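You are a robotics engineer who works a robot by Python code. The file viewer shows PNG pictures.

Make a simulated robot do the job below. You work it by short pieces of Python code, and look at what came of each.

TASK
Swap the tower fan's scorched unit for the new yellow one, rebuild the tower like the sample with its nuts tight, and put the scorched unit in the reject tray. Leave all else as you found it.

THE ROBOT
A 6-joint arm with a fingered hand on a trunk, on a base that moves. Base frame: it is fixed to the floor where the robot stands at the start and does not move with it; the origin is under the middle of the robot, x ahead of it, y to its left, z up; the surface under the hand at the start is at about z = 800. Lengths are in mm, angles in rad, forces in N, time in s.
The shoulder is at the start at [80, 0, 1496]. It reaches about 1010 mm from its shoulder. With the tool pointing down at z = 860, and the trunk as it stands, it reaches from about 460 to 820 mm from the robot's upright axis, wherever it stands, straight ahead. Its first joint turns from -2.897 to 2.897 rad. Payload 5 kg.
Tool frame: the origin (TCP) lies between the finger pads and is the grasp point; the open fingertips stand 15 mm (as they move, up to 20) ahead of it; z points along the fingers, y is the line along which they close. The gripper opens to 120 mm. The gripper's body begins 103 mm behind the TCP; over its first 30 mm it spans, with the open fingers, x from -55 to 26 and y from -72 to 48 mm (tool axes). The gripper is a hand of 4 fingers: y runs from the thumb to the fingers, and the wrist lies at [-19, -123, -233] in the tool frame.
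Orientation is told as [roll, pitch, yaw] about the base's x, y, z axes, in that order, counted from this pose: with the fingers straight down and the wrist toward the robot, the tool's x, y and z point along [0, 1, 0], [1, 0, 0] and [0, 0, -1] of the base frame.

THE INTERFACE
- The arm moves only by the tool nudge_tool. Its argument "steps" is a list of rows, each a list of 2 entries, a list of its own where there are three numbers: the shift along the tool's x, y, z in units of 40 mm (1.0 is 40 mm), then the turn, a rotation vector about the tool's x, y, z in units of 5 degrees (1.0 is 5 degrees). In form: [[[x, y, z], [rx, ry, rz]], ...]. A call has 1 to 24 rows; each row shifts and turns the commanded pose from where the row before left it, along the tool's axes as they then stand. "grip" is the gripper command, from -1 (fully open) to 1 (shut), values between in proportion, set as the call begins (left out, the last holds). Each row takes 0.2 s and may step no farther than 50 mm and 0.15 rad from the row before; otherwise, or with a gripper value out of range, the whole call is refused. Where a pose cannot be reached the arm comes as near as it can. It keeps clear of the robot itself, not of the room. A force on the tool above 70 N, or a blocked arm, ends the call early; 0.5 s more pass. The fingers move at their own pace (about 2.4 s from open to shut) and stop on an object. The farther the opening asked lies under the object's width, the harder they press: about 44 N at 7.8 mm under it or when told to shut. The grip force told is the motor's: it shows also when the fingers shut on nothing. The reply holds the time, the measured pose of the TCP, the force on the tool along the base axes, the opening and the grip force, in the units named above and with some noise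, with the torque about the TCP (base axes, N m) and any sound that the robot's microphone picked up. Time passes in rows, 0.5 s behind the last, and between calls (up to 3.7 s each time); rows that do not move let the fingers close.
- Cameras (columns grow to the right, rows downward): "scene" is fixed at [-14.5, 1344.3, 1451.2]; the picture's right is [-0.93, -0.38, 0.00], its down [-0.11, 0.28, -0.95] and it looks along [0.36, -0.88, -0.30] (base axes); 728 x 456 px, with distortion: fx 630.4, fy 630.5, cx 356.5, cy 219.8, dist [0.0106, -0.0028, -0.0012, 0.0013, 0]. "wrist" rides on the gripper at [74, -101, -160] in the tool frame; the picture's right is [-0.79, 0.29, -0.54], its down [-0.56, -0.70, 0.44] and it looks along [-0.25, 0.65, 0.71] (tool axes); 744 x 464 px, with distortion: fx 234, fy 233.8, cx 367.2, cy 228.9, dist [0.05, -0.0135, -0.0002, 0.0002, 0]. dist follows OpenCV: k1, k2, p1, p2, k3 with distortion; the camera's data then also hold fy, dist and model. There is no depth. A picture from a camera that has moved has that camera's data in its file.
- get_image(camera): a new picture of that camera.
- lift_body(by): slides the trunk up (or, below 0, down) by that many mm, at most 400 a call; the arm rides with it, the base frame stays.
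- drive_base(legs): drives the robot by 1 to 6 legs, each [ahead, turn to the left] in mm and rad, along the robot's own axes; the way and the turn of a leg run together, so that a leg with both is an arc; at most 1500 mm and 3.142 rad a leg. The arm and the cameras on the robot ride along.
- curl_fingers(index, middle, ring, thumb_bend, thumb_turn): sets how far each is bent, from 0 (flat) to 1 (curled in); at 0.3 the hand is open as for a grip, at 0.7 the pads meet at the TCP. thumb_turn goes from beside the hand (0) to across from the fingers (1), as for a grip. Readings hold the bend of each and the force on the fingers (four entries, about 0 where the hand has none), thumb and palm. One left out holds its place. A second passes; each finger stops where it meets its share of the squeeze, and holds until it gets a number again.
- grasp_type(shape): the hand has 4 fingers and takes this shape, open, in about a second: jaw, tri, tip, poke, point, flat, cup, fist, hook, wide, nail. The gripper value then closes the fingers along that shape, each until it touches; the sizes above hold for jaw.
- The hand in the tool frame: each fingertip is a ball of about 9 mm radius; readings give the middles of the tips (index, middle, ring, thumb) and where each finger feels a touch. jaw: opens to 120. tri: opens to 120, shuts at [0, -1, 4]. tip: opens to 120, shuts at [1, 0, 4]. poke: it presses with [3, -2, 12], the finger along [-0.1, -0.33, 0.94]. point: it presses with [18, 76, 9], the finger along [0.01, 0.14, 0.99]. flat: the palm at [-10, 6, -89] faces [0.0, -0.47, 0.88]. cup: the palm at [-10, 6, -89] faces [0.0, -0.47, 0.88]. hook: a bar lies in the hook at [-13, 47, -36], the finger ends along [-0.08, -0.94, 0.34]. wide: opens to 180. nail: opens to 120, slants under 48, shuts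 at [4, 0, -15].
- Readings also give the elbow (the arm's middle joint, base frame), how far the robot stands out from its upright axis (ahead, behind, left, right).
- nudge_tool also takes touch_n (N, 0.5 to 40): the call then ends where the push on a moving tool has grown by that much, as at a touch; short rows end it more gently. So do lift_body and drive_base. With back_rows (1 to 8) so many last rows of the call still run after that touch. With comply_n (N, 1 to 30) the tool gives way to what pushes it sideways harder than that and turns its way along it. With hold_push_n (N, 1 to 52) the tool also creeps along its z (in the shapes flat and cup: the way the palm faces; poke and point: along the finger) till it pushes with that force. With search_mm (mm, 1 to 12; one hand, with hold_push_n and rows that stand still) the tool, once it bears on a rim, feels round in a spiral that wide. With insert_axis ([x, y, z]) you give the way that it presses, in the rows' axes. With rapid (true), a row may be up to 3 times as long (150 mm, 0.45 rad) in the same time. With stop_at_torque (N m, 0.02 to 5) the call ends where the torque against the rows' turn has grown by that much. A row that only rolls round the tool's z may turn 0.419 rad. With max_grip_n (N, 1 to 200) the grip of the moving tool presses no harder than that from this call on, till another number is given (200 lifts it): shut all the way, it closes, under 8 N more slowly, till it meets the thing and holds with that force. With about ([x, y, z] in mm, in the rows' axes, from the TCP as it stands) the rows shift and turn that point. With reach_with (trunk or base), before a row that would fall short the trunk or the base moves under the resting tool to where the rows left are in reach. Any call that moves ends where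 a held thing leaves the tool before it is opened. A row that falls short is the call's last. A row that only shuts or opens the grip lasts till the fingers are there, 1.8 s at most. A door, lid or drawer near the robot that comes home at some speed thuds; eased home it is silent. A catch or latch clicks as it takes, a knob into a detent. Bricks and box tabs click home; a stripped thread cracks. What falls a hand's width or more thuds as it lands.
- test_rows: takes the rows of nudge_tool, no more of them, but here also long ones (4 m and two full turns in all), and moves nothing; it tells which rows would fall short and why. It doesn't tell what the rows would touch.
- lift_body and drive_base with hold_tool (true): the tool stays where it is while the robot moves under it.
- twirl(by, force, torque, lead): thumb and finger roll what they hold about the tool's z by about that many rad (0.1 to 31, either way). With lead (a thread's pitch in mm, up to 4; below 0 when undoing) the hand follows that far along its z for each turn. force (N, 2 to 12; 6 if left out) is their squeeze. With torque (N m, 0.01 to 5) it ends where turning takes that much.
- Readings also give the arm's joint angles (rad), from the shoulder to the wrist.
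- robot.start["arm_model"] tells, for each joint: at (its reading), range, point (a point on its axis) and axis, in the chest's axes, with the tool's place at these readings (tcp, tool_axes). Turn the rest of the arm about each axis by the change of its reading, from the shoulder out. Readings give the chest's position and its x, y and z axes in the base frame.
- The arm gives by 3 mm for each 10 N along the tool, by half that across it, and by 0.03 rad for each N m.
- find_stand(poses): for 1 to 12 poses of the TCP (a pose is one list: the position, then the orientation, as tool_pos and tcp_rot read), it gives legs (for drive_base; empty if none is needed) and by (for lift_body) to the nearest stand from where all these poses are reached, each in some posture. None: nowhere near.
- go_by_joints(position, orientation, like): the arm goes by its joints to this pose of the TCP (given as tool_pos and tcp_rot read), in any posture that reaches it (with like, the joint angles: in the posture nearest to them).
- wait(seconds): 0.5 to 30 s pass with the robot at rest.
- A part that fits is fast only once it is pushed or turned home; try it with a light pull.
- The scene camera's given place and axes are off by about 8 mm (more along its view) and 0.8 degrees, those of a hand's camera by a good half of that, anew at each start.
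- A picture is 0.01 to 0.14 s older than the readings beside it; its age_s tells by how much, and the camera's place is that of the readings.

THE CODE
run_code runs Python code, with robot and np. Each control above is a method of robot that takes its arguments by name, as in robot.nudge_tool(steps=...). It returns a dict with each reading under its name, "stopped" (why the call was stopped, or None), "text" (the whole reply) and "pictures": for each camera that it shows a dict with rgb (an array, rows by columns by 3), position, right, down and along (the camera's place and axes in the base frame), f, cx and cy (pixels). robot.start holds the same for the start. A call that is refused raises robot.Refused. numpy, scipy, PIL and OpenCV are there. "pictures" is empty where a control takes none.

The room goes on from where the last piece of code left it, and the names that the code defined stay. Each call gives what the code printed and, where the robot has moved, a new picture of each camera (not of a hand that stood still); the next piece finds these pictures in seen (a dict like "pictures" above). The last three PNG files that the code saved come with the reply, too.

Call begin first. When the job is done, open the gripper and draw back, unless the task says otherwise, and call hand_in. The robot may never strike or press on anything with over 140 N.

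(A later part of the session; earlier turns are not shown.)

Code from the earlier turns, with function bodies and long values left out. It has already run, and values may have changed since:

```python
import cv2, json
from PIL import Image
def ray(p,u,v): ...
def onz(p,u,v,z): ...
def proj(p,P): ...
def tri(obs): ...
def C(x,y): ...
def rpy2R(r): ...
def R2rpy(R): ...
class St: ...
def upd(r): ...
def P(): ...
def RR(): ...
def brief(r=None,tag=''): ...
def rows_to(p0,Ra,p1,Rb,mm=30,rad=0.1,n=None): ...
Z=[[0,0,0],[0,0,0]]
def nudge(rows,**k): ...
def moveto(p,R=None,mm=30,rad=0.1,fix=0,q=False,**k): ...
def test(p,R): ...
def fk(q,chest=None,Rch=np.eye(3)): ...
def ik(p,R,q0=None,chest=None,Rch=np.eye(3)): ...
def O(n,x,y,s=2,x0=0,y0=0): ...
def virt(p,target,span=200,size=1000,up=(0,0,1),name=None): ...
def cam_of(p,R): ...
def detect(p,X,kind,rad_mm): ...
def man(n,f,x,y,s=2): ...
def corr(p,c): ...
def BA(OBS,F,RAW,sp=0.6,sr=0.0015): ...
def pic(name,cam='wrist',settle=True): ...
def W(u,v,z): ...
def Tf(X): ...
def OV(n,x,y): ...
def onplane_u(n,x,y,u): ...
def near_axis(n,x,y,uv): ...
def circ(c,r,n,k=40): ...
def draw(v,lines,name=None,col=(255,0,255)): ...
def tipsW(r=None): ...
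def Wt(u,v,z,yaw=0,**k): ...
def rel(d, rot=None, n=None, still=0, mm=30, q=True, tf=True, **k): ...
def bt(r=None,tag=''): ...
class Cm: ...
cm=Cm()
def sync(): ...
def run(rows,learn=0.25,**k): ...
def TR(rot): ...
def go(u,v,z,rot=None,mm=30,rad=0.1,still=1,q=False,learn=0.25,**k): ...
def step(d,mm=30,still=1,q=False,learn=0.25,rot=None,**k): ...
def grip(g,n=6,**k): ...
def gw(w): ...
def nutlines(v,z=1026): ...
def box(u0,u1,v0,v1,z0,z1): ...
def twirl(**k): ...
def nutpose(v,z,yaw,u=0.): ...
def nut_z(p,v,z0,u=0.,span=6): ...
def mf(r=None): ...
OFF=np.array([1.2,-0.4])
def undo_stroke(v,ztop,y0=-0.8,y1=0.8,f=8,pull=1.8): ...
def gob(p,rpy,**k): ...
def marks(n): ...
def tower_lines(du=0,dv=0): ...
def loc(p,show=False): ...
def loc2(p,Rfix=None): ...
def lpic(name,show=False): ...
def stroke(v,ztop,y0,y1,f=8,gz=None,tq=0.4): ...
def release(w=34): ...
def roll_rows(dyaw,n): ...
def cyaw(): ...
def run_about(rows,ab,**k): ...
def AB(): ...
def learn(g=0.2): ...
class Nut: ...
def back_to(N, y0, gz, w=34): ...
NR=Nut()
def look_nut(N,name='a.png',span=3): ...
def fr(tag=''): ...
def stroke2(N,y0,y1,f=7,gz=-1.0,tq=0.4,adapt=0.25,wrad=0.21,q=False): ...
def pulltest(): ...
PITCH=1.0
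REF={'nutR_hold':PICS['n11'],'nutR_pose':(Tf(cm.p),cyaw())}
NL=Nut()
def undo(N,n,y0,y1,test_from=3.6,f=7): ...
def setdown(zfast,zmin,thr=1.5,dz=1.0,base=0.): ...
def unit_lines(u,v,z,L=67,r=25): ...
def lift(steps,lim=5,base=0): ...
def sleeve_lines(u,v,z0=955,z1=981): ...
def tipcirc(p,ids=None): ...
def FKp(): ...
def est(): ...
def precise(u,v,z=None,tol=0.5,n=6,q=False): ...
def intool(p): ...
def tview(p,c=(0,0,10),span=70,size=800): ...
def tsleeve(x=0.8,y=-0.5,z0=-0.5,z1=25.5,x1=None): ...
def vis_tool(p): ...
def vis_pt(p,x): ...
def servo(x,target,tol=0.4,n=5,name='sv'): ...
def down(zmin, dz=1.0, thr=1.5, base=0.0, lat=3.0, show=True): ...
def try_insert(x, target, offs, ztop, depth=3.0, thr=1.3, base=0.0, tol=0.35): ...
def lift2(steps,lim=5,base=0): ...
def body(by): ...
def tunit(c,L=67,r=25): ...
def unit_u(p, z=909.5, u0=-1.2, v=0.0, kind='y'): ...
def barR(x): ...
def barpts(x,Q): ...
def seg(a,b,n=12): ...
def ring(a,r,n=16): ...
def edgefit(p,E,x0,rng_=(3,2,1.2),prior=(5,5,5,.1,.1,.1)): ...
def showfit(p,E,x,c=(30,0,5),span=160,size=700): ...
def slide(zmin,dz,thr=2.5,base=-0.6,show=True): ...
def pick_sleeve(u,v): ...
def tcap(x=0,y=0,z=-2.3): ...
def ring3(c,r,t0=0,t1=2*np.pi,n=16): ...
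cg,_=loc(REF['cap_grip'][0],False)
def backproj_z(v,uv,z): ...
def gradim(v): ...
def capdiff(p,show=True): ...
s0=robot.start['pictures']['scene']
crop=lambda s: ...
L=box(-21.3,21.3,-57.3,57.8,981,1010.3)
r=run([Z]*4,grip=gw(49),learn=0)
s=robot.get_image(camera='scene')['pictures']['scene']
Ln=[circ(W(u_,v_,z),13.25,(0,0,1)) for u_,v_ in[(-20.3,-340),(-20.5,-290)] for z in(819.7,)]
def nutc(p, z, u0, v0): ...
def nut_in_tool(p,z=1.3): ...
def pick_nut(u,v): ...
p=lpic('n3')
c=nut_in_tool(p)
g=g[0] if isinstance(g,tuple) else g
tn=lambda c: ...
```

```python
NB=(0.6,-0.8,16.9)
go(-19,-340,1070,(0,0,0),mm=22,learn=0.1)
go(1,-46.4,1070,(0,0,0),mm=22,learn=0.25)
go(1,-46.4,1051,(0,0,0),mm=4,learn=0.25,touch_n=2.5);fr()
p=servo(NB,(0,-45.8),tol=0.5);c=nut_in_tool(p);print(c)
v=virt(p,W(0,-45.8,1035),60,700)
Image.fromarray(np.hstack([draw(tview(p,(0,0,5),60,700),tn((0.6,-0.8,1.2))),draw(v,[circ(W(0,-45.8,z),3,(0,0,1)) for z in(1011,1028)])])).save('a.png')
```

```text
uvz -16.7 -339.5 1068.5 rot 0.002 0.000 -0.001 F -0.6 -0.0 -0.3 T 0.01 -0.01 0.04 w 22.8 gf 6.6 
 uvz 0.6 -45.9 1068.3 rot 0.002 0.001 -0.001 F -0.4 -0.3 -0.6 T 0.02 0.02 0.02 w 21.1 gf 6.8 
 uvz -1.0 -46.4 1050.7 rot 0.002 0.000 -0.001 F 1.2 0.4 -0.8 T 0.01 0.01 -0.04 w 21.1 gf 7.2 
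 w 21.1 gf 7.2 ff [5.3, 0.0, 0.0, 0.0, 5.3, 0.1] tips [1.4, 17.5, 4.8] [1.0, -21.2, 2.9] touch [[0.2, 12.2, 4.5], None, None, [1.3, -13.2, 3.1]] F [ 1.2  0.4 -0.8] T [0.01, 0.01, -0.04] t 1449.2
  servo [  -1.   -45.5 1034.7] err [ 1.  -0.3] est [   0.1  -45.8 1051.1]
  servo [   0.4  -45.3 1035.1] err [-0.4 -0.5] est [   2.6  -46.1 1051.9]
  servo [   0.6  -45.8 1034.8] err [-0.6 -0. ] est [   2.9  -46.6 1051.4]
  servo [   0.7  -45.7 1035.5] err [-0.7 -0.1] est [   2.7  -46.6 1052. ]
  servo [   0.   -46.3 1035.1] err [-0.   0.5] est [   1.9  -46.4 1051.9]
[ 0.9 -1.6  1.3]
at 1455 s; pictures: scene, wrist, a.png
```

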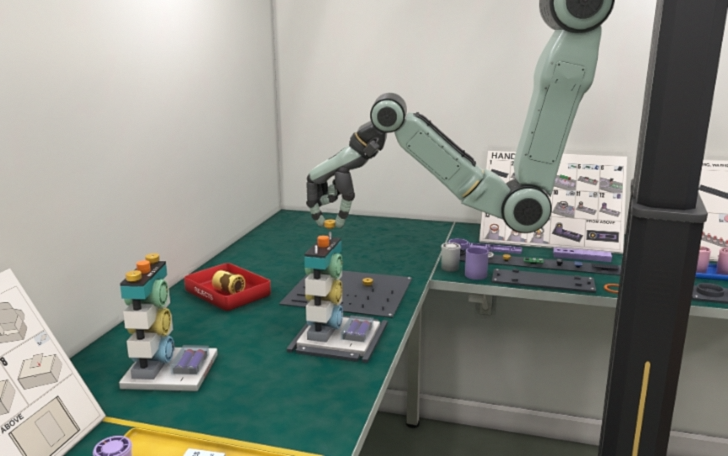

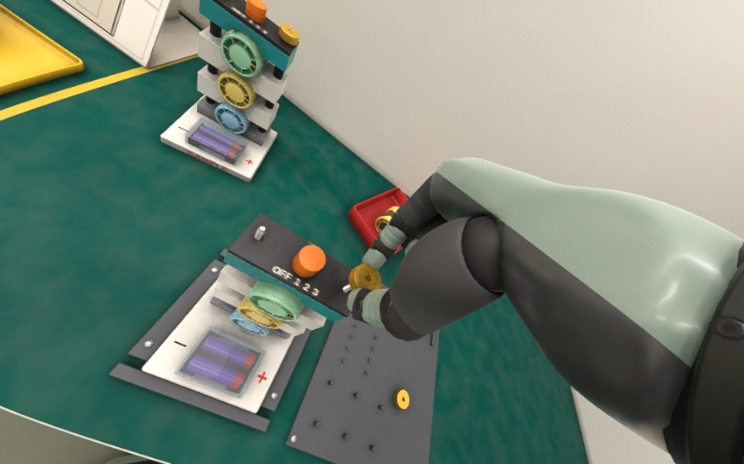

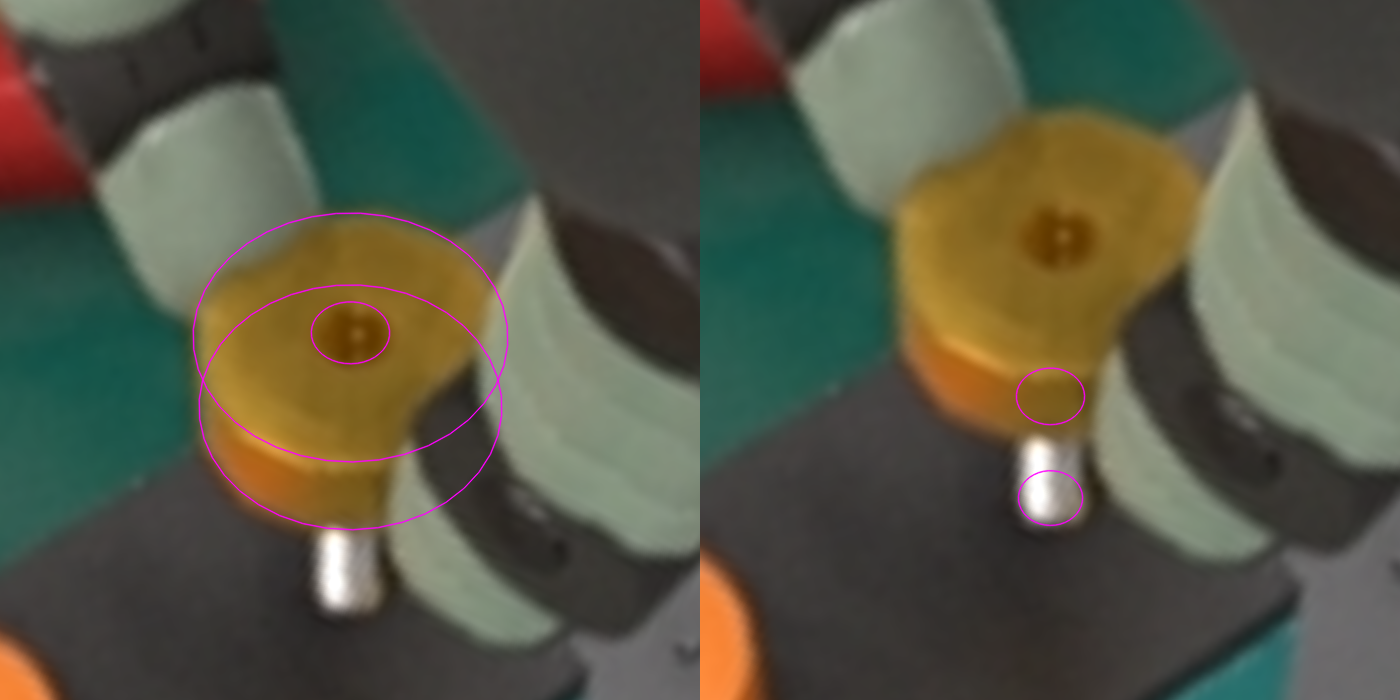

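```python
NB=(0.6,-1.0,16.9)
ok=try_insert(NB,(0.0,-45.8),[np.array([0,0.])],1028.0,depth=4,thr=1.2,base=-0.2)
print(ok);fr()
p=lpic('n4');print(nut_in_tool(p))
v=virt(p,W(0,-45.8,1035),60,700)
Image.fromarray(np.hstack([draw(tview(p,(0,0,5),60,700),tn((0.6,-0.8,1.2))),draw(v,[circ(W(0,-45.8,z),3,(0,0,1)) for z in(1011,1028)])])).save('a.png')
```

```text
try [0. 0.] at [   0.1  -44.7 1023.4] F [ 0.  -0.4 -0.3] 
True
 w 21.2 gf 7.4 ff [6.2, 0.0, 0.1, 0.0, 6.1, 0.1] tips [1.1, 18.5, 5.2] [1.8, -20.8, 2.6] touch [[0.7, 11.9, 4.9], None, None, [1.0, -13.2, 3.0]] F [-0.1 -0.7 -0.5] T [-0.01, 0.01, 0.0] t 1464.3
[ 0.9 -0.5  1.3]
at 1466 s; pictures: scene, wrist, a.png
```

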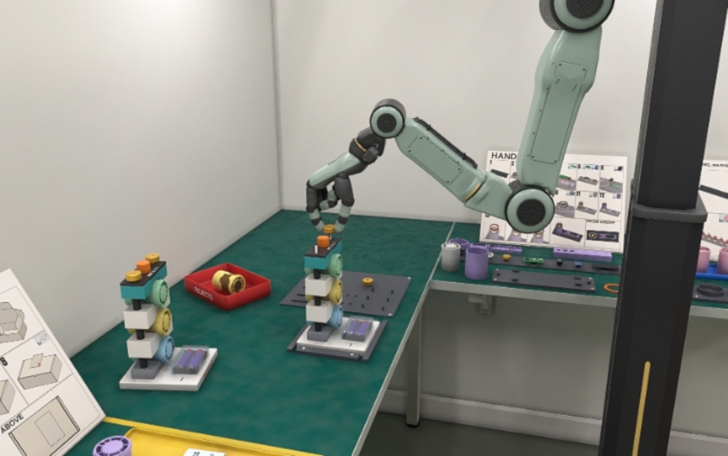

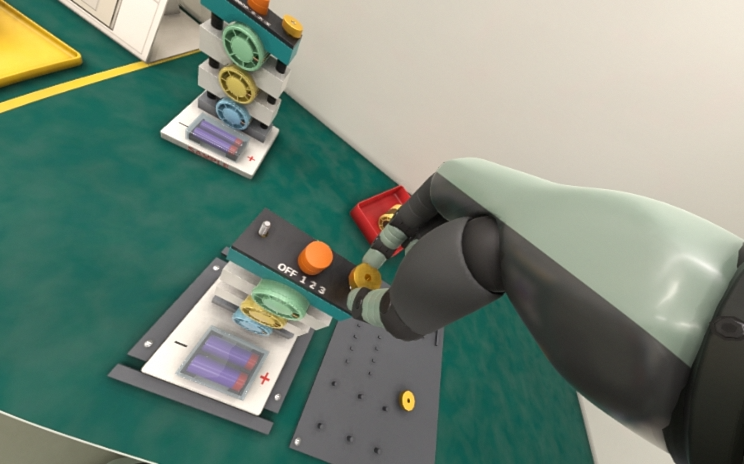

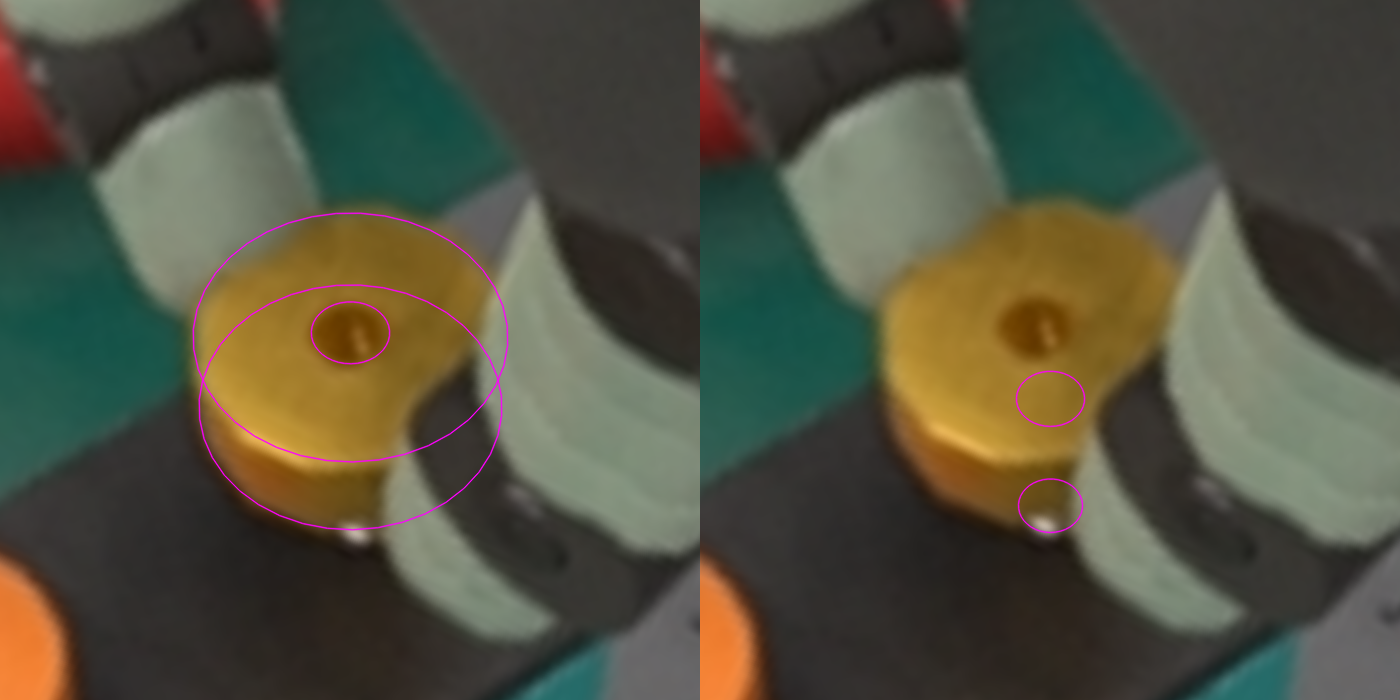

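```python
step([-0.2,-0.7,0],q=True,learn=0)
ok=slide(1025,1.2,thr=1.6,base=-0.2);fr()
p=lpic('n5');print(nut_in_tool(p),vis_pt(p,(0.6,-0.8,1.2)),nut_z(p,-45.8,1031))
v=virt(p,W(0,-45.8,1030),60,700)
Image.fromarray(np.hstack([draw(tview(p,(0,0,5),60,700),tn((0.6,-0.8,1.2))),draw(v,nutlines(-45.8,1030))])).save('a.png')
```

```text
cmd [   0.3  -46.8 1039.3] est [   2.6  -45.6 1039.6] F [ 0.2 -0.2 -0.4] T [-1.  4. -1.] w 21.2
   cmd [   0.3  -46.8 1038.1] est [   2.7  -46.  1039.6] F [ 0.2 -0.1 -0.3] T [2. 2. 1.] w 21.2
   cmd [   0.3  -46.8 1036.9] est [   2.7  -46.8 1037.5] F [ 0.5  0.2 -0.6] T [ 3. -1.  1.] w 21.1
   cmd [   0.3  -46.8 1035.7] est [   2.6  -46.7 1035.7] F [ 0.4 -0.6 -1. ] T [1. 3. 0.] w 21.1
   cmd [   0.3  -46.8 1034.5] est [   2.7  -46.5 1034.7] F [-0.4 -0.1 -0.3] T [-2. -4.  0.] w 21.1
   cmd [   0.3  -46.8 1033.3] est [   2.7  -46.5 1034.8] F [ 0.1 -0.  -0.1] T [ 4. -0.  0.] w 21.2
   cmd [   0.3  -46.8 1032.1] est [   1.1  -46.8 1032.4] F [ 0.9  0.  -0.3] T [-2.  1.  1.] w 21.2
   cmd [   0.5  -46.8 1030.9] est [   2.1  -46.6 1031.4] F [ 0.5 -0.3 -0.6] T [0. 0. 1.] w 21.2
   cmd [   0.5  -46.8 1029.7] est [   2.7  -46.8 1029.6] F [ 0.8  0.1 -0.7] T [ 3. -0. -1.] w 21.2
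   cmd [   0.8  -46.8 1028.5] est [   2.8  -46.8 1029.6] F [ 0.5 -0.4 -0.4] T [-3.  0.  3.] w 21.2
   cmd [   0.8  -46.8 1027.3] est [   2.7  -46.7 1029. ] F [0.2 0.2 1.7] T [-0. -3. -2.] w 21.2
   contact 
 w 21.2 gf 7.1 ff [6.4, 0.0, 0.0, 0.0, 6.1, 0.1] tips [1.1, 18.5, 5.2] [-0.2, -19.8, 3.0] touch [[1.1, 12.1, 4.4], None, None, [1.3, -13.0, 3.0]] F [0.2 0.2 1.7] T [0.0, -0.03, -0.02] t 1475.6
[ 0.8 -1.2  1.3] [   0.4  -45.9 1028. ] 1029.7
at 1476 s; pictures: scene, wrist, a.png
```

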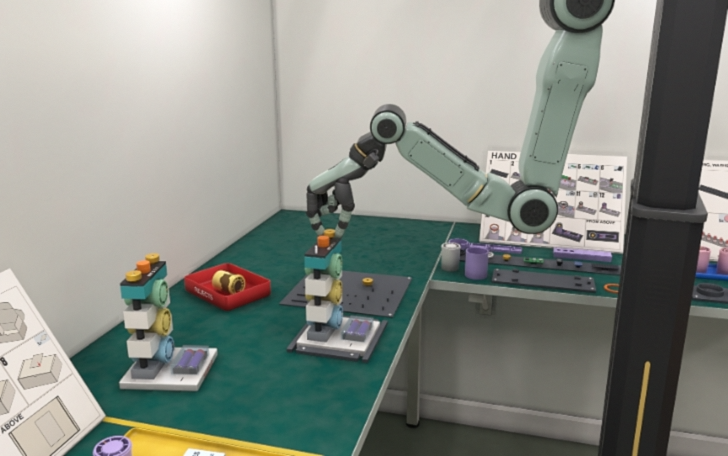

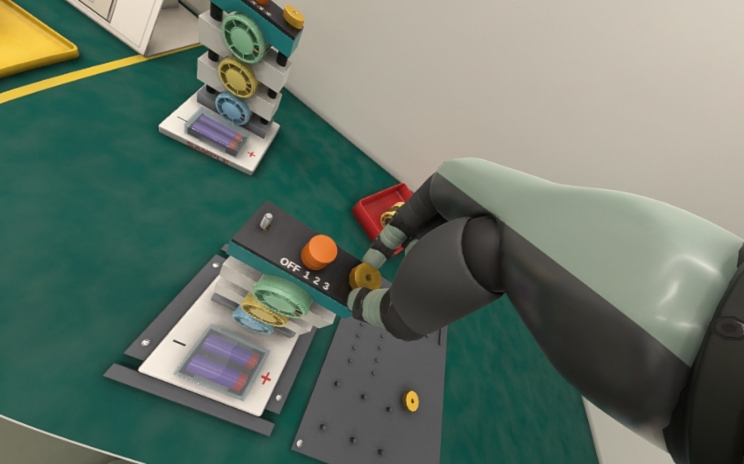

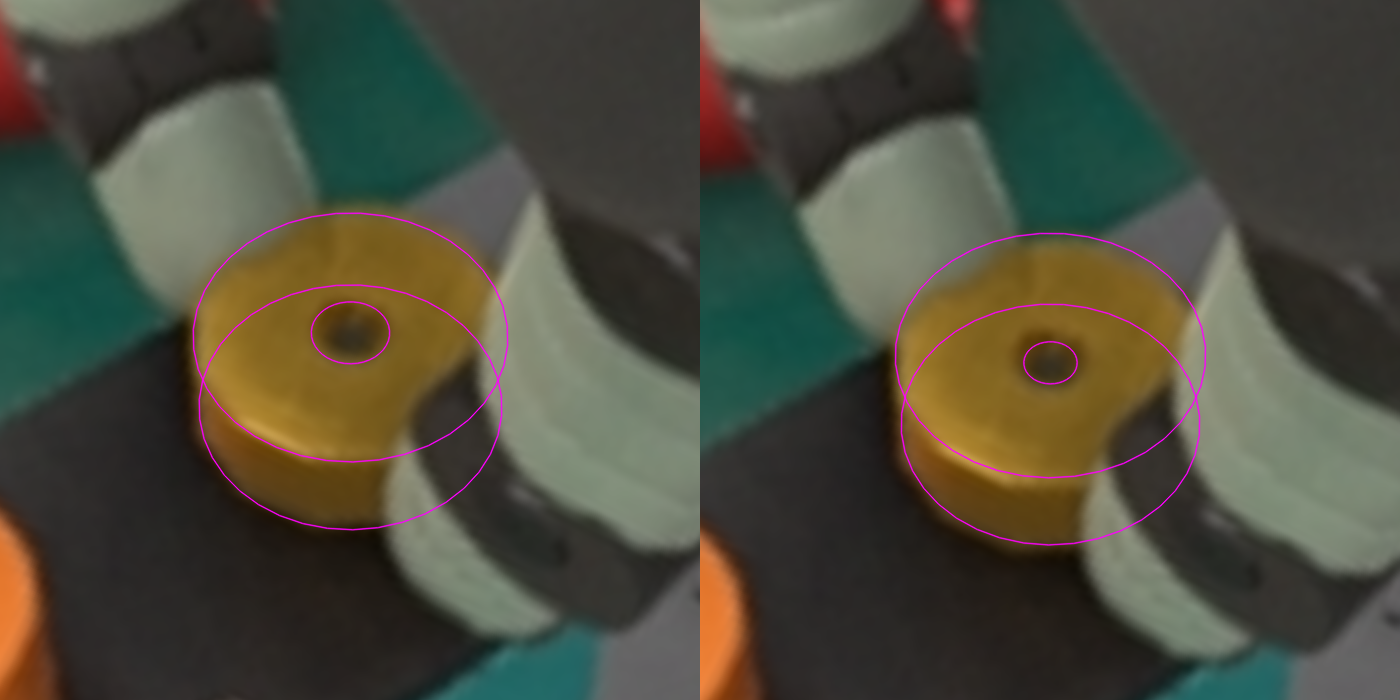

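```python
SND=[]
_upd0=upd
def upd(r):
    r=_upd0(r)
    for l in r['text'].split('\n'):
        if any(w in l.lower() for w in('sound','heard','click','crack','thud')): SND.append((r['time_s'],l));print('  SOUND',l)
    return r
r=run_about(roll_rows(-0.85,6)+[Z]*2,AB(),stop_at_torque=0.15);bt(r);print(mf(),r['stopped'],est())
c=Tf(cm.p+cm.R@AB());print('cmd centre',c)
NR.u,NR.v=1.1,-45.7;NR.z=1029.3;NR.turn=-0.85
r=stroke2(NR,0.85,-0.85,f=7,gz=-0.5,tq=0.2);print(est())
pulltest()
```

```text
uvz 1.0 -46.5 1028.3 rot 0.007 -0.001 -0.851 F 1.2 1.5 2.8 T 0.01 0.01 0.02 w 21.7 gf 7.3 
[-0.1  0.8  2.4] None [   1.4  -46.7 1028.2]
cmd centre [  -0.4  -46.4 1027.3]
turns -0.41 z 1029.0 c 0.9 -45.8 w 19.3 19.0 gf 6.4 6.5 [ 0.3 -0.1  0. ] [-0.7 -3.6  0.1] Tz 0.01 
[   1.7  -47.  1030.1]
   held [-2.7]
at 1487 s; pictures: scene, wrist
```

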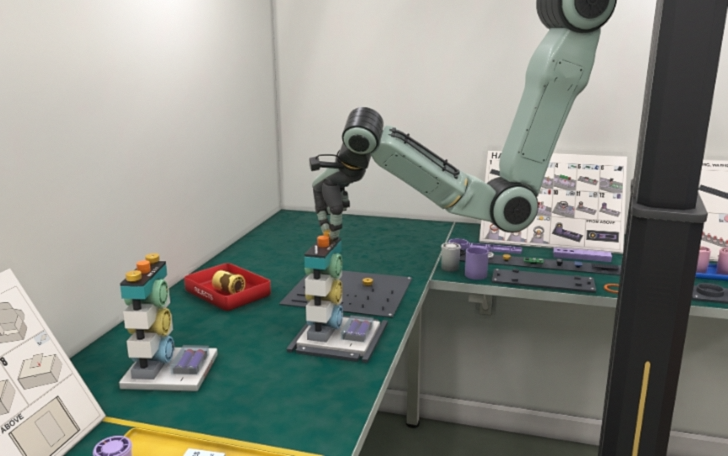

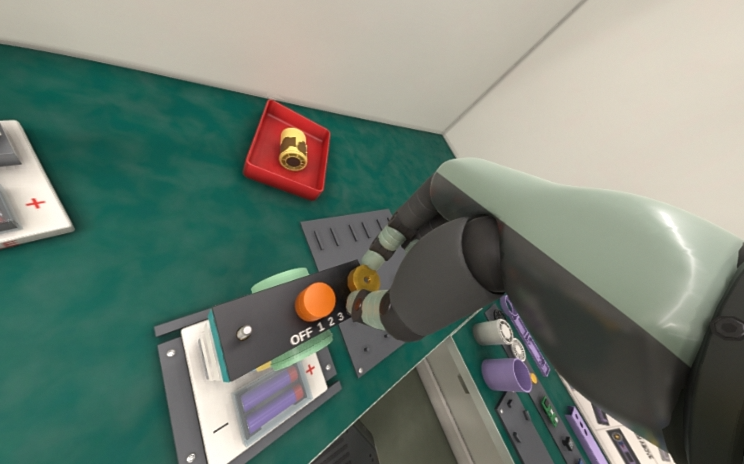

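```python
step([0,0,-2.5],q=True,learn=0)
for i in range(2):
    r=stroke2(NR,0.85,-0.85,f=7,gz=-1.2,tq=0.2);print('   ',est())
    if r['stopped']: break
back_to(NR,0.0,-0.5,w=36)
look_nut(NR)
```

```text
turns -0.68 z 1028.8 c 0.9 -45.8 w 22.8 19.7 gf 6.5 6.9 [-0.1 -0.2  0.1] [0.2 0.1 0.6] Tz -0.02 
    [   3.1  -46.2 1027.9]
turns -0.95 z 1028.5 c 0.9 -45.8 w 22.4 19.8 gf 7.0 7.6 [-0.2 -0.4  0.1] [-1.4 -0.6  0.5] Tz 0.0 
    [   1.   -47.5 1027.6]
model z 1028.5 seen 1029.0
at 1506 s; pictures: scene, wrist, a.png
```

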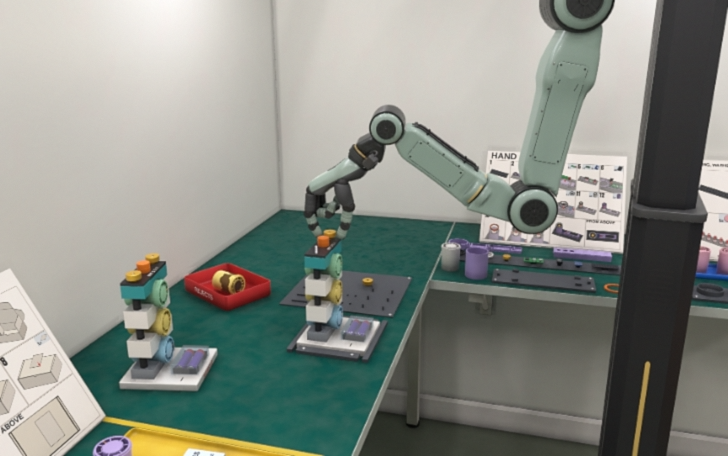

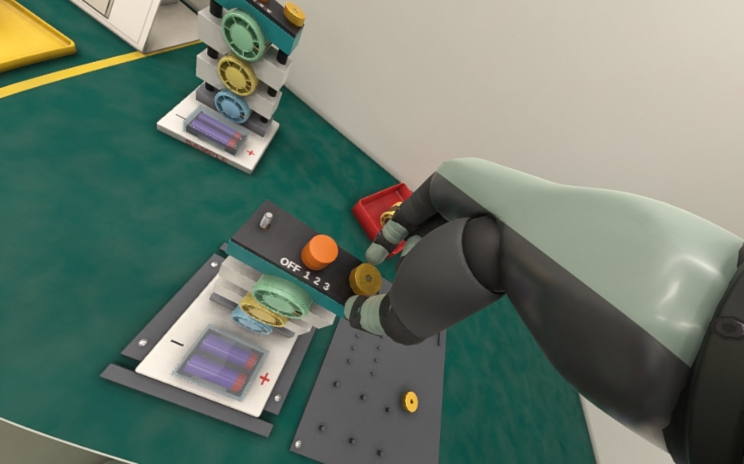

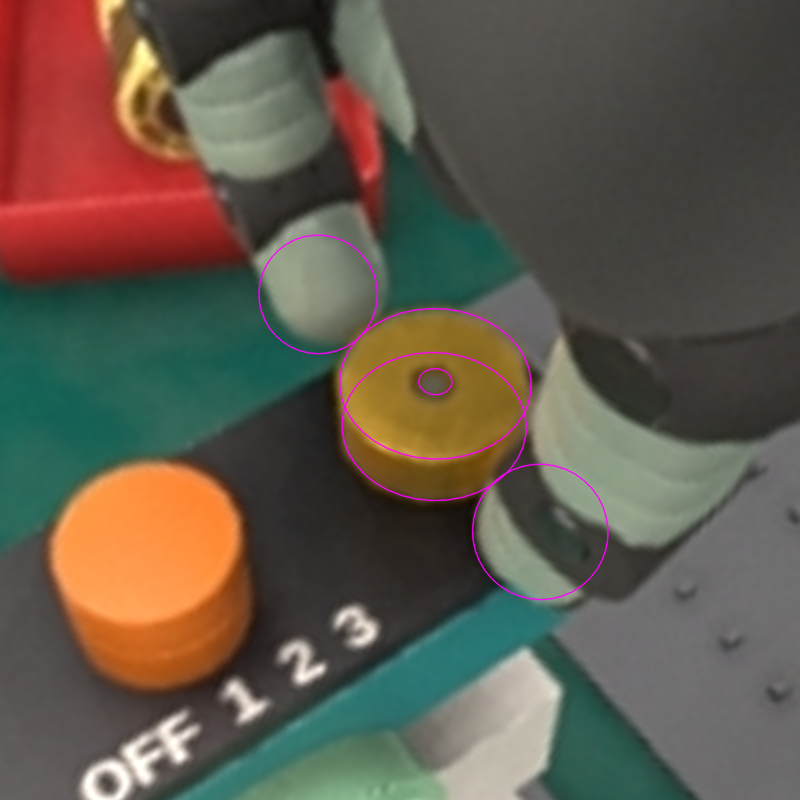

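```python
step([0,0,45],mm=10,learn=0,grip=gw(39))
go(-20,-291,1075,(0,0,0),mm=30,learn=0.1)
go(-20,-291,870,(0,0,0),mm=25,learn=0.25)
pick_nut(-21.5,-291.1);fr()
p=lpic('n6');c=nut_in_tool(p);print(c)
draw(tview(p,(0,0,5),60,700),tn((0.6,-0.8,1.2)),'a.png')
```

```text
uvz 2.4 -45.7 1072.8 rot -0.004 -0.001 -0.002 F 0.4 -0.4 -0.3 T -0.02 -0.01 0.00 w 35.8 gf 0.0 
  cmd mismatch [ 4.  -3.  -1.8]
 uvz -16.0 -294.0 1073.2 rot 0.005 -0.002 0.002 F -0.6 -0.0 0.2 T -0.02 0.02 -0.02 w 35.8 gf 0.0 
 uvz -19.4 -292.1 867.0 rot 0.002 -0.002 0.003 F 0.4 0.4 -0.3 T -0.02 -0.03 -0.04 w 35.9 gf 0.1 
nut [ -21.2 -290.   819.7] hand [ -19.  -290.8  842.8] est [ -18.  -292.1  842. ]
 uvz -21.2 -290.1 824.8 rot 0.002 -0.002 0.003 F -0.0 -0.3 -0.7 T -0.02 0.00 0.01 w 35.9 gf 0.0 
  servo [ -22.8 -289.7  824.3] err [ 1.5 -0.3] est [ -21.6 -290.6  823.9]
  servo [ -22.2 -290.2  825.2] err [1.  0.2] est [ -20.7 -290.4  824.2]
  servo [ -21.1 -289.5  825.6] err [-0.1 -0.5] est [ -20.  -290.2  824.4]
  servo [ -20.2 -290.7  824.7] err [-1.   0.7] est [ -19.9 -290.9  823. ]
  servo [ -22.1 -290.   825.5] err [ 0.9 -0. ] est [ -20.4 -290.3  824.6]
[ -20.  -290.4  820.1] [ 0.   0.  -0.3]
 w 19.1 gf 6.7 ff [6.2, 0.1, 0.0, 0.1, 6.1, 0.0] tips [0.7, 19.0, 4.3] [0.2, -20.2, 3.5] touch [[0.2, 12.8, 5.0], None, None, [1.5, -12.3, 4.0]] F [ 0.1 -0.   0. ] T [-0.01, 0.02, -0.02] t 1523.5
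z 823.5 [ -20.7 -291.3  823.6] F [-0.2  0.1 -0.4] T [2. 4. 1.] w 19.1 
z 828.5 [ -19.1 -289.5  828. ] F [-0.2 -0.2 -0.4] T [ 1. -0. -1.] w 19.1 
z 840.5 [ -17.2 -290.2  840.2] F [ 0.1  0.2 -0.3] T [ 1. -1.  1.] w 19.1 
 w 19.1 gf 7.5 ff [6.2, 0.0, 0.0, 0.0, 6.2, 0.0] tips [0.7, 19.0, 4.3] [0.2, -20.2, 3.5] touch [[1.2, 12.9, 4.6], None, None, [0.7, -11.8, 4.5]] F [ 0.1  0.2 -0.3] T [0.01, -0.01, 0.01] t 1527.4
[ 0.7 -0.3  1.3]
at 1528 s; pictures: scene, wrist, a.png
```

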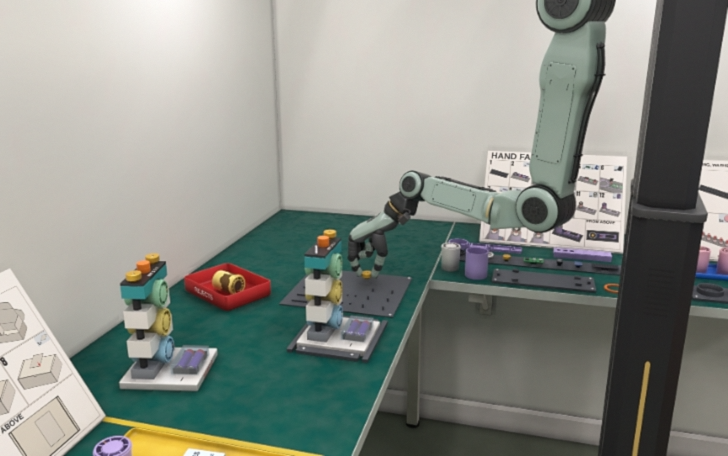

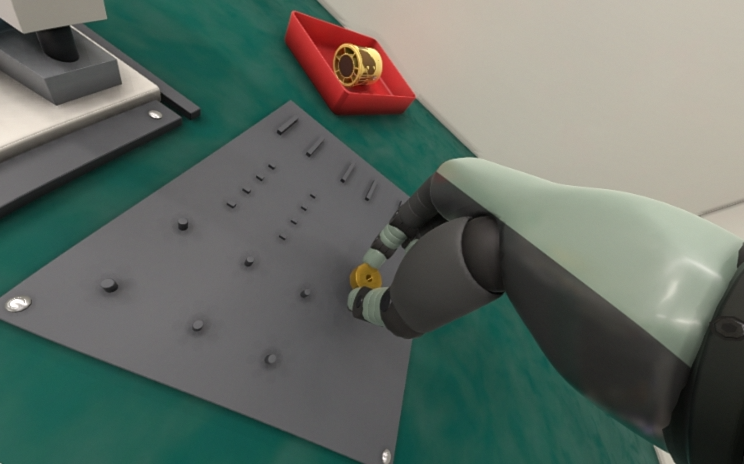

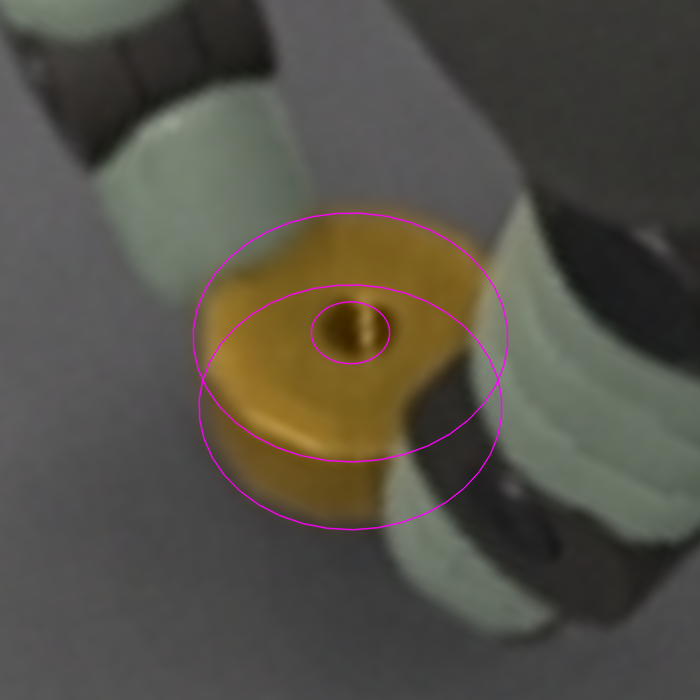

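```python
NB=(0.0,-0.6,16.9)
go(-19,-290,1075,(0,0,0),mm=22,learn=0.1)
go(1.5,46,1075,(0,0,0),mm=22,learn=0.25)
go(1.5,46,1051,(0,0,0),mm=4,learn=0.25,touch_n=2.5);fr()
p=servo(NB,(-0.2,45.9),tol=0.6,n=3);c=nut_in_tool(p);print(c)
v=virt(p,W(0,46.3,1035),60,700)
Image.fromarray(np.hstack([draw(tview(p,(0,0,5),60,700),tn((0.0,-0.6,1.2))),draw(v,[circ(W(0,46.3,z),3,(0,0,1)) for z in(1012,1028)])])).save('a.png')
```

```text
uvz -18.4 -289.4 1074.4 rot 0.002 -0.004 0.003 F 0.7 0.3 -0.6 T 0.05 0.01 -0.01 w 19.1 gf 6.9 
  cmd mismatch [3.2 2.6 0.2]
 uvz 4.7 48.6 1075.2 rot 0.002 -0.002 0.003 F 0.3 0.3 0.1 T 0.00 0.00 0.00 w 19.2 gf 7.1 
 uvz 0.7 47.2 1051.7 rot 0.002 -0.002 0.003 F 0.2 0.7 0.7 T -0.00 -0.02 0.03 w 18.7 gf 6.9 
 w 18.7 gf 6.9 ff [6.8, 0.0, 0.1, 0.0, 6.8, 0.0] tips [1.4, 19.4, 5.1] [0.6, -19.3, 4.0] touch [[2.2, 13.3, 5.0], None, None, [1.1, -11.8, 3.2]] F [0.2 0.7 0.7] T [0.0, -0.02, 0.03] t 1536.1
  servo [   1.    46.4 1034.2] err [-1.2 -0.5] est [   1.1   47.1 1050.9]
  servo [   0.6   46.3 1034.8] err [-0.8 -0.4] est [   0.8   46.6 1051.8]
  servo [  -0.3   45.8 1034.4] err [0.1 0.1] est [  -0.3   46.4 1050.8]
[ 1.1 -0.4  1.3]
at 1539 s; pictures: scene, wrist, a.png
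```

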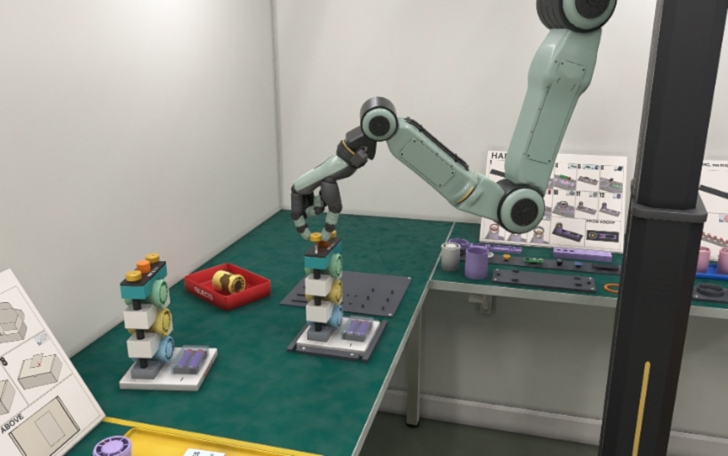

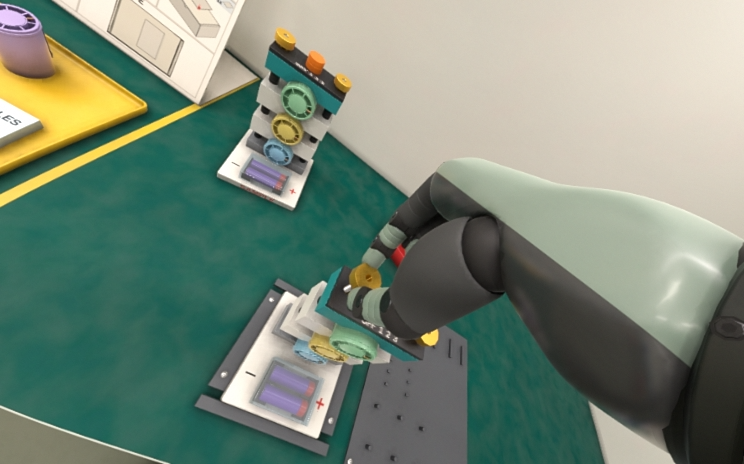

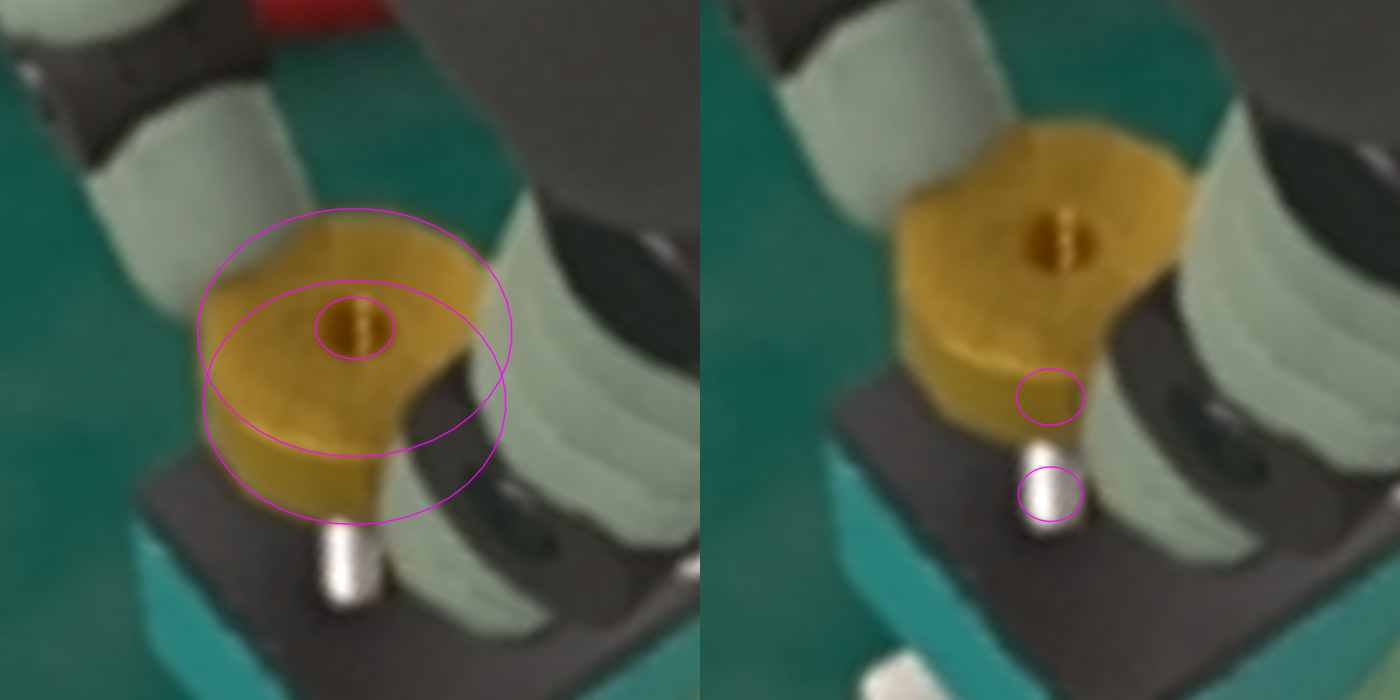

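```python
NB=(0.3,-0.3,16.9)
ok=try_insert(NB,(0.0,46.3),[np.array([0,0.])],1028.0,depth=4,thr=1.2,base=-0.1)
print(ok);fr()
p=lpic('n7');print(nut_in_tool(p))
v=virt(p,W(0,46.3,1035),60,700)
Image.fromarray(np.hstack([draw(tview(p,(0,0,5),60,700),tn((0.0,-0.6,1.2))),draw(v,[circ(W(0,46.3,z),3,(0,0,1)) for z in(1012,1028)])])).save('a.png')
```

```text
try [0. 0.] at [   0.6   46.5 1022.6] F [ 0.1  0.1 -0.5] 
True
 w 21.1 gf 7.0 ff [6.9, 0.1, 0.0, 0.1, 6.9, 0.0] tips [0.6, 18.2, 5.3] [0.9, -20.9, 2.7] touch [[0.9, 11.9, 5.2], None, None, [1.4, -13.0, 3.4]] F [ 0.4  0.3 -0.2] T [-0.02, -0.01, -0.02] t 1548.7
[ 1.  -1.   1.3]
at 1549 s; pictures: scene, wrist, a.png
```

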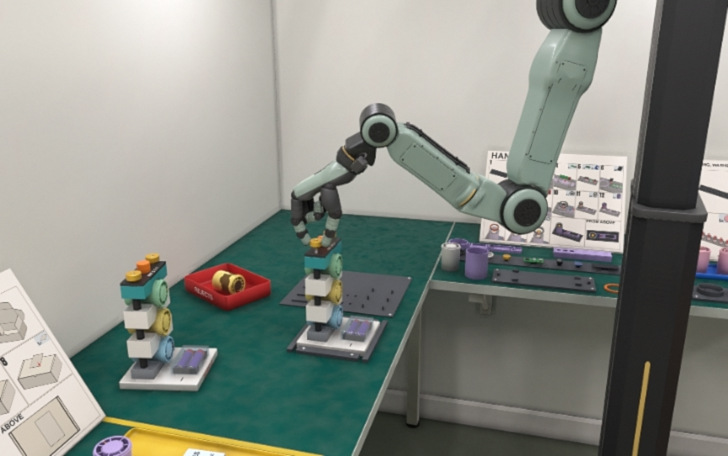

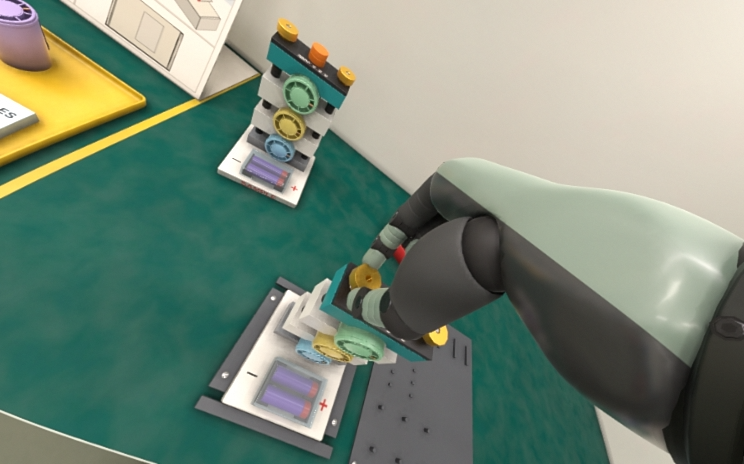

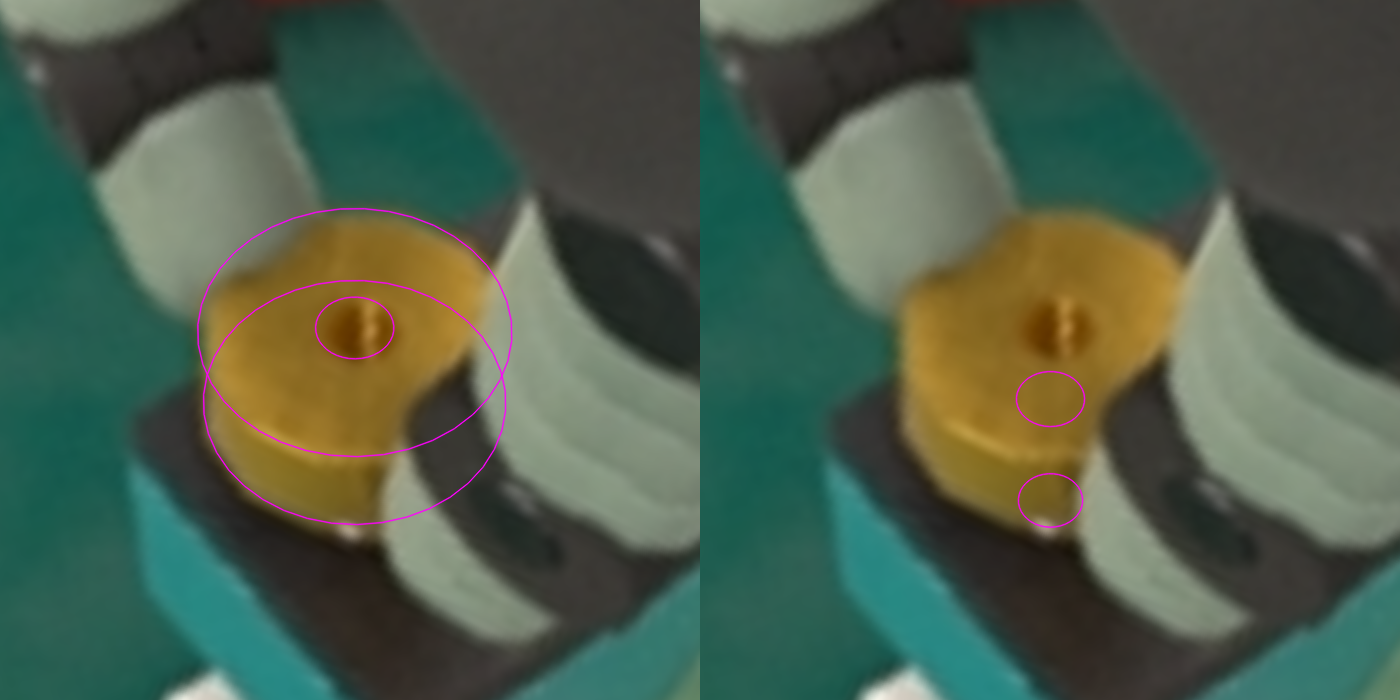

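```python
ok=slide(1025,1.2,thr=1.6,base=-0.1);fr()
p=lpic('n8');print(nut_in_tool(p),vis_pt(p,(0.3,-0.8,1.2)),nut_z(p,46.3,1030))
v=virt(p,W(0,46.3,1030),60,700)
Image.fromarray(np.hstack([draw(tview(p,(0,0,5),60,700),tn((0.3,-0.8,1.2))),draw(v,nutlines(46.3,1029.5))])).save('a.png')
```

```text
cmd [   0.3   46.8 1038.4] est [   0.4   46.6 1037.4] F [ 0.2 -0.1 -0.3] T [-1. -3.  1.] w 21.1
   cmd [   0.3   46.8 1037.2] est [   0.2   46.5 1037.3] F [ 0.3 -0.  -0.1] T [ 3. -3.  1.] w 21.2
   cmd [   0.3   46.8 1036. ] est [   0.3   46.4 1036.8] F [ 0.4  0.2 -0.1] T [ 4. -1.  1.] w 21.2
   cmd [   0.3   46.8 1034.8] est [  -0.3   46.2 1034.9] F [2.1 0.2 0.7] T [1. 2. 1.] w 21.2
   cmd [   0.9   46.8 1033.6] est [   0.1   46.2 1033.6] F [ 0.9  0.1 -0.4] T [ 2. -1.  2.] w 20.4
   cmd [   1.2   46.8 1032.4] est [   0.4   46.3 1032. ] F [ 0.5  0.1 -0.1] T [-1.  0.  1.] w 20.4
   cmd [   1.2   46.8 1031.2] est [   0.9   46.  1031. ] F [ 0.2  0.6 -0.1] T [-2. -1.  3.] w 20.4
   cmd [   1.2   46.8 1030. ] est [   1.5   46.9 1030.3] F [ 0.2  1.2 -0.7] T [-4.  0.  2.] w 20.4
   cmd [   1.2   47.1 1028.8] est [   1.5   47.2 1029.6] F [0.  0.1 1.1] T [2. 1. 0.] w 20.5
   cmd [   1.2   47.1 1027.6] est [   1.2   46.3 1028. ] F [-0.2  0.1  3.3] T [ 3.  5. -1.] w 20.7
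   contact 
 w 20.7 gf 7.5 ff [7.2, 0.0, 0.0, 0.0, 7.6, 0.1] tips [0.5, 17.9, 4.6] [0.0, -21.2, 3.8] touch [[-0.1, 11.6, 5.2], None, None, [0.4, -13.2, 3.9]] F [-0.2  0.1  3.3] T [0.02, 0.05, -0.01] t 1557.8
[ 0.2 -1.   1.3] [   0.5   46.3 1027.9] 1029.6
at 1559 s; pictures: scene, wrist, a.png
```

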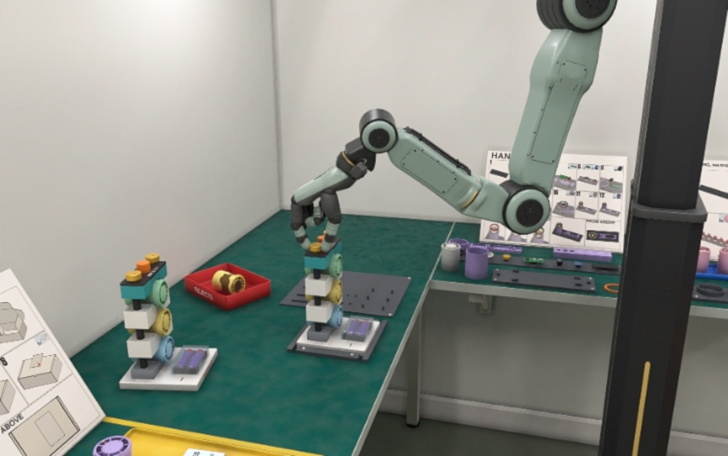

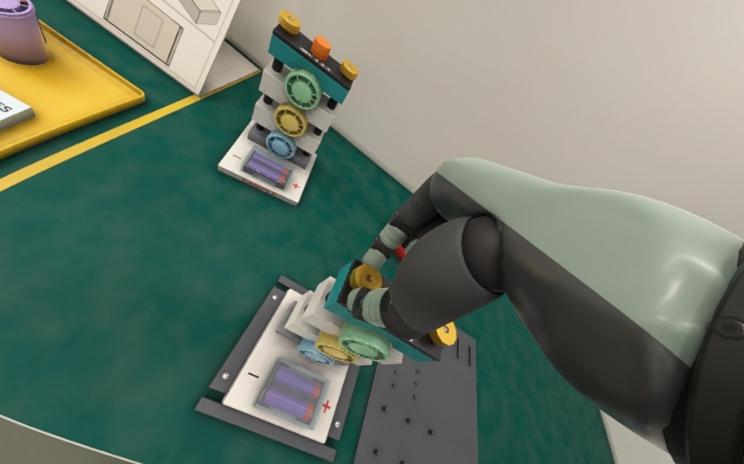

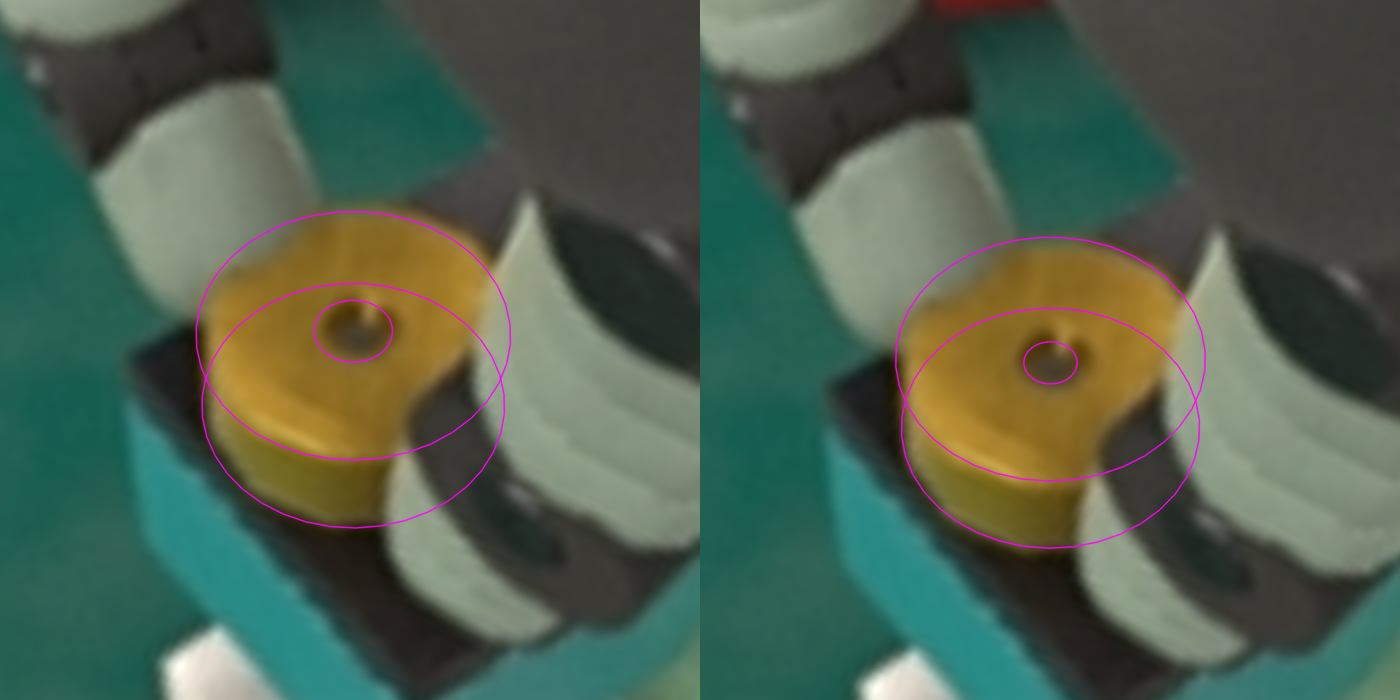

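```python
step([0,0,0.4],q=True,learn=0)
r=run_about(roll_rows(-0.62,5)+[Z]*2,AB(),stop_at_torque=0.15);bt(r);print(mf(),r['stopped'],est())
NL.u,NL.v,NL.v0=0.6,47.0,46.3;NL.z=1029.4;NL.turn=-0.62
r=stroke2(NL,0.88,-0.62,f=7,gz=-1.0,tq=0.2);print(est())
pulltest()
step([0,0,-2.5],q=True,learn=0)
for i in range(3):
    r=stroke2(NL,0.88,-0.62,f=7,gz=-1.0,tq=0.2);print('   ',est())
    if r['stopped']: break
back_to(NL,0.0,-0.5,w=36)
look_nut(NL)
```

```text
uvz 2.4 46.9 1028.8 rot -0.000 -0.003 -0.619 F 1.5 -1.4 1.8 T 0.01 -0.00 0.05 w 20.7 gf 8.0 
[ 1.3 -0.6  1.9] None [   1.4   46.7 1028.5]
turns -0.34 z 1029.2 c 0.6 47.0 w 18.4 18.5 gf 6.4 7.3 [-0.3  0.   0.1] [ 0.3 -0.2  0.4] Tz 0.07 
[   1.2   46.6 1028.7]
   held [-2.7]
turns -0.58 z 1028.9 c 0.6 46.9 w 19.6 20.5 gf 2.5 6.9 [-0.5 -0.3  0.2] [-0.2 -1.5 -0.1] Tz 0.05 
    [   2.    46.7 1027.9]
turns -0.81 z 1028.7 c 0.5 46.9 w 22.2 20.0 gf 2.7 3.2 [-0.  -0.6 -0. ] [-1.2 -0.9 -0.1] Tz 0.04 
    [   1.5   45.8 1028.5]
turns -1.05 z 1028.4 c 0.5 47.0 w 20.0 20.0 gf 3.3 7.0 [-0.1 -0.8  0. ] [-1.   0.1 -0.3] Tz 0.01 
    [   1.9   46.1 1027.3]
model z 1028.4 seen 1028.2
at 1599 s; pictures: scene, wrist, a.png
```

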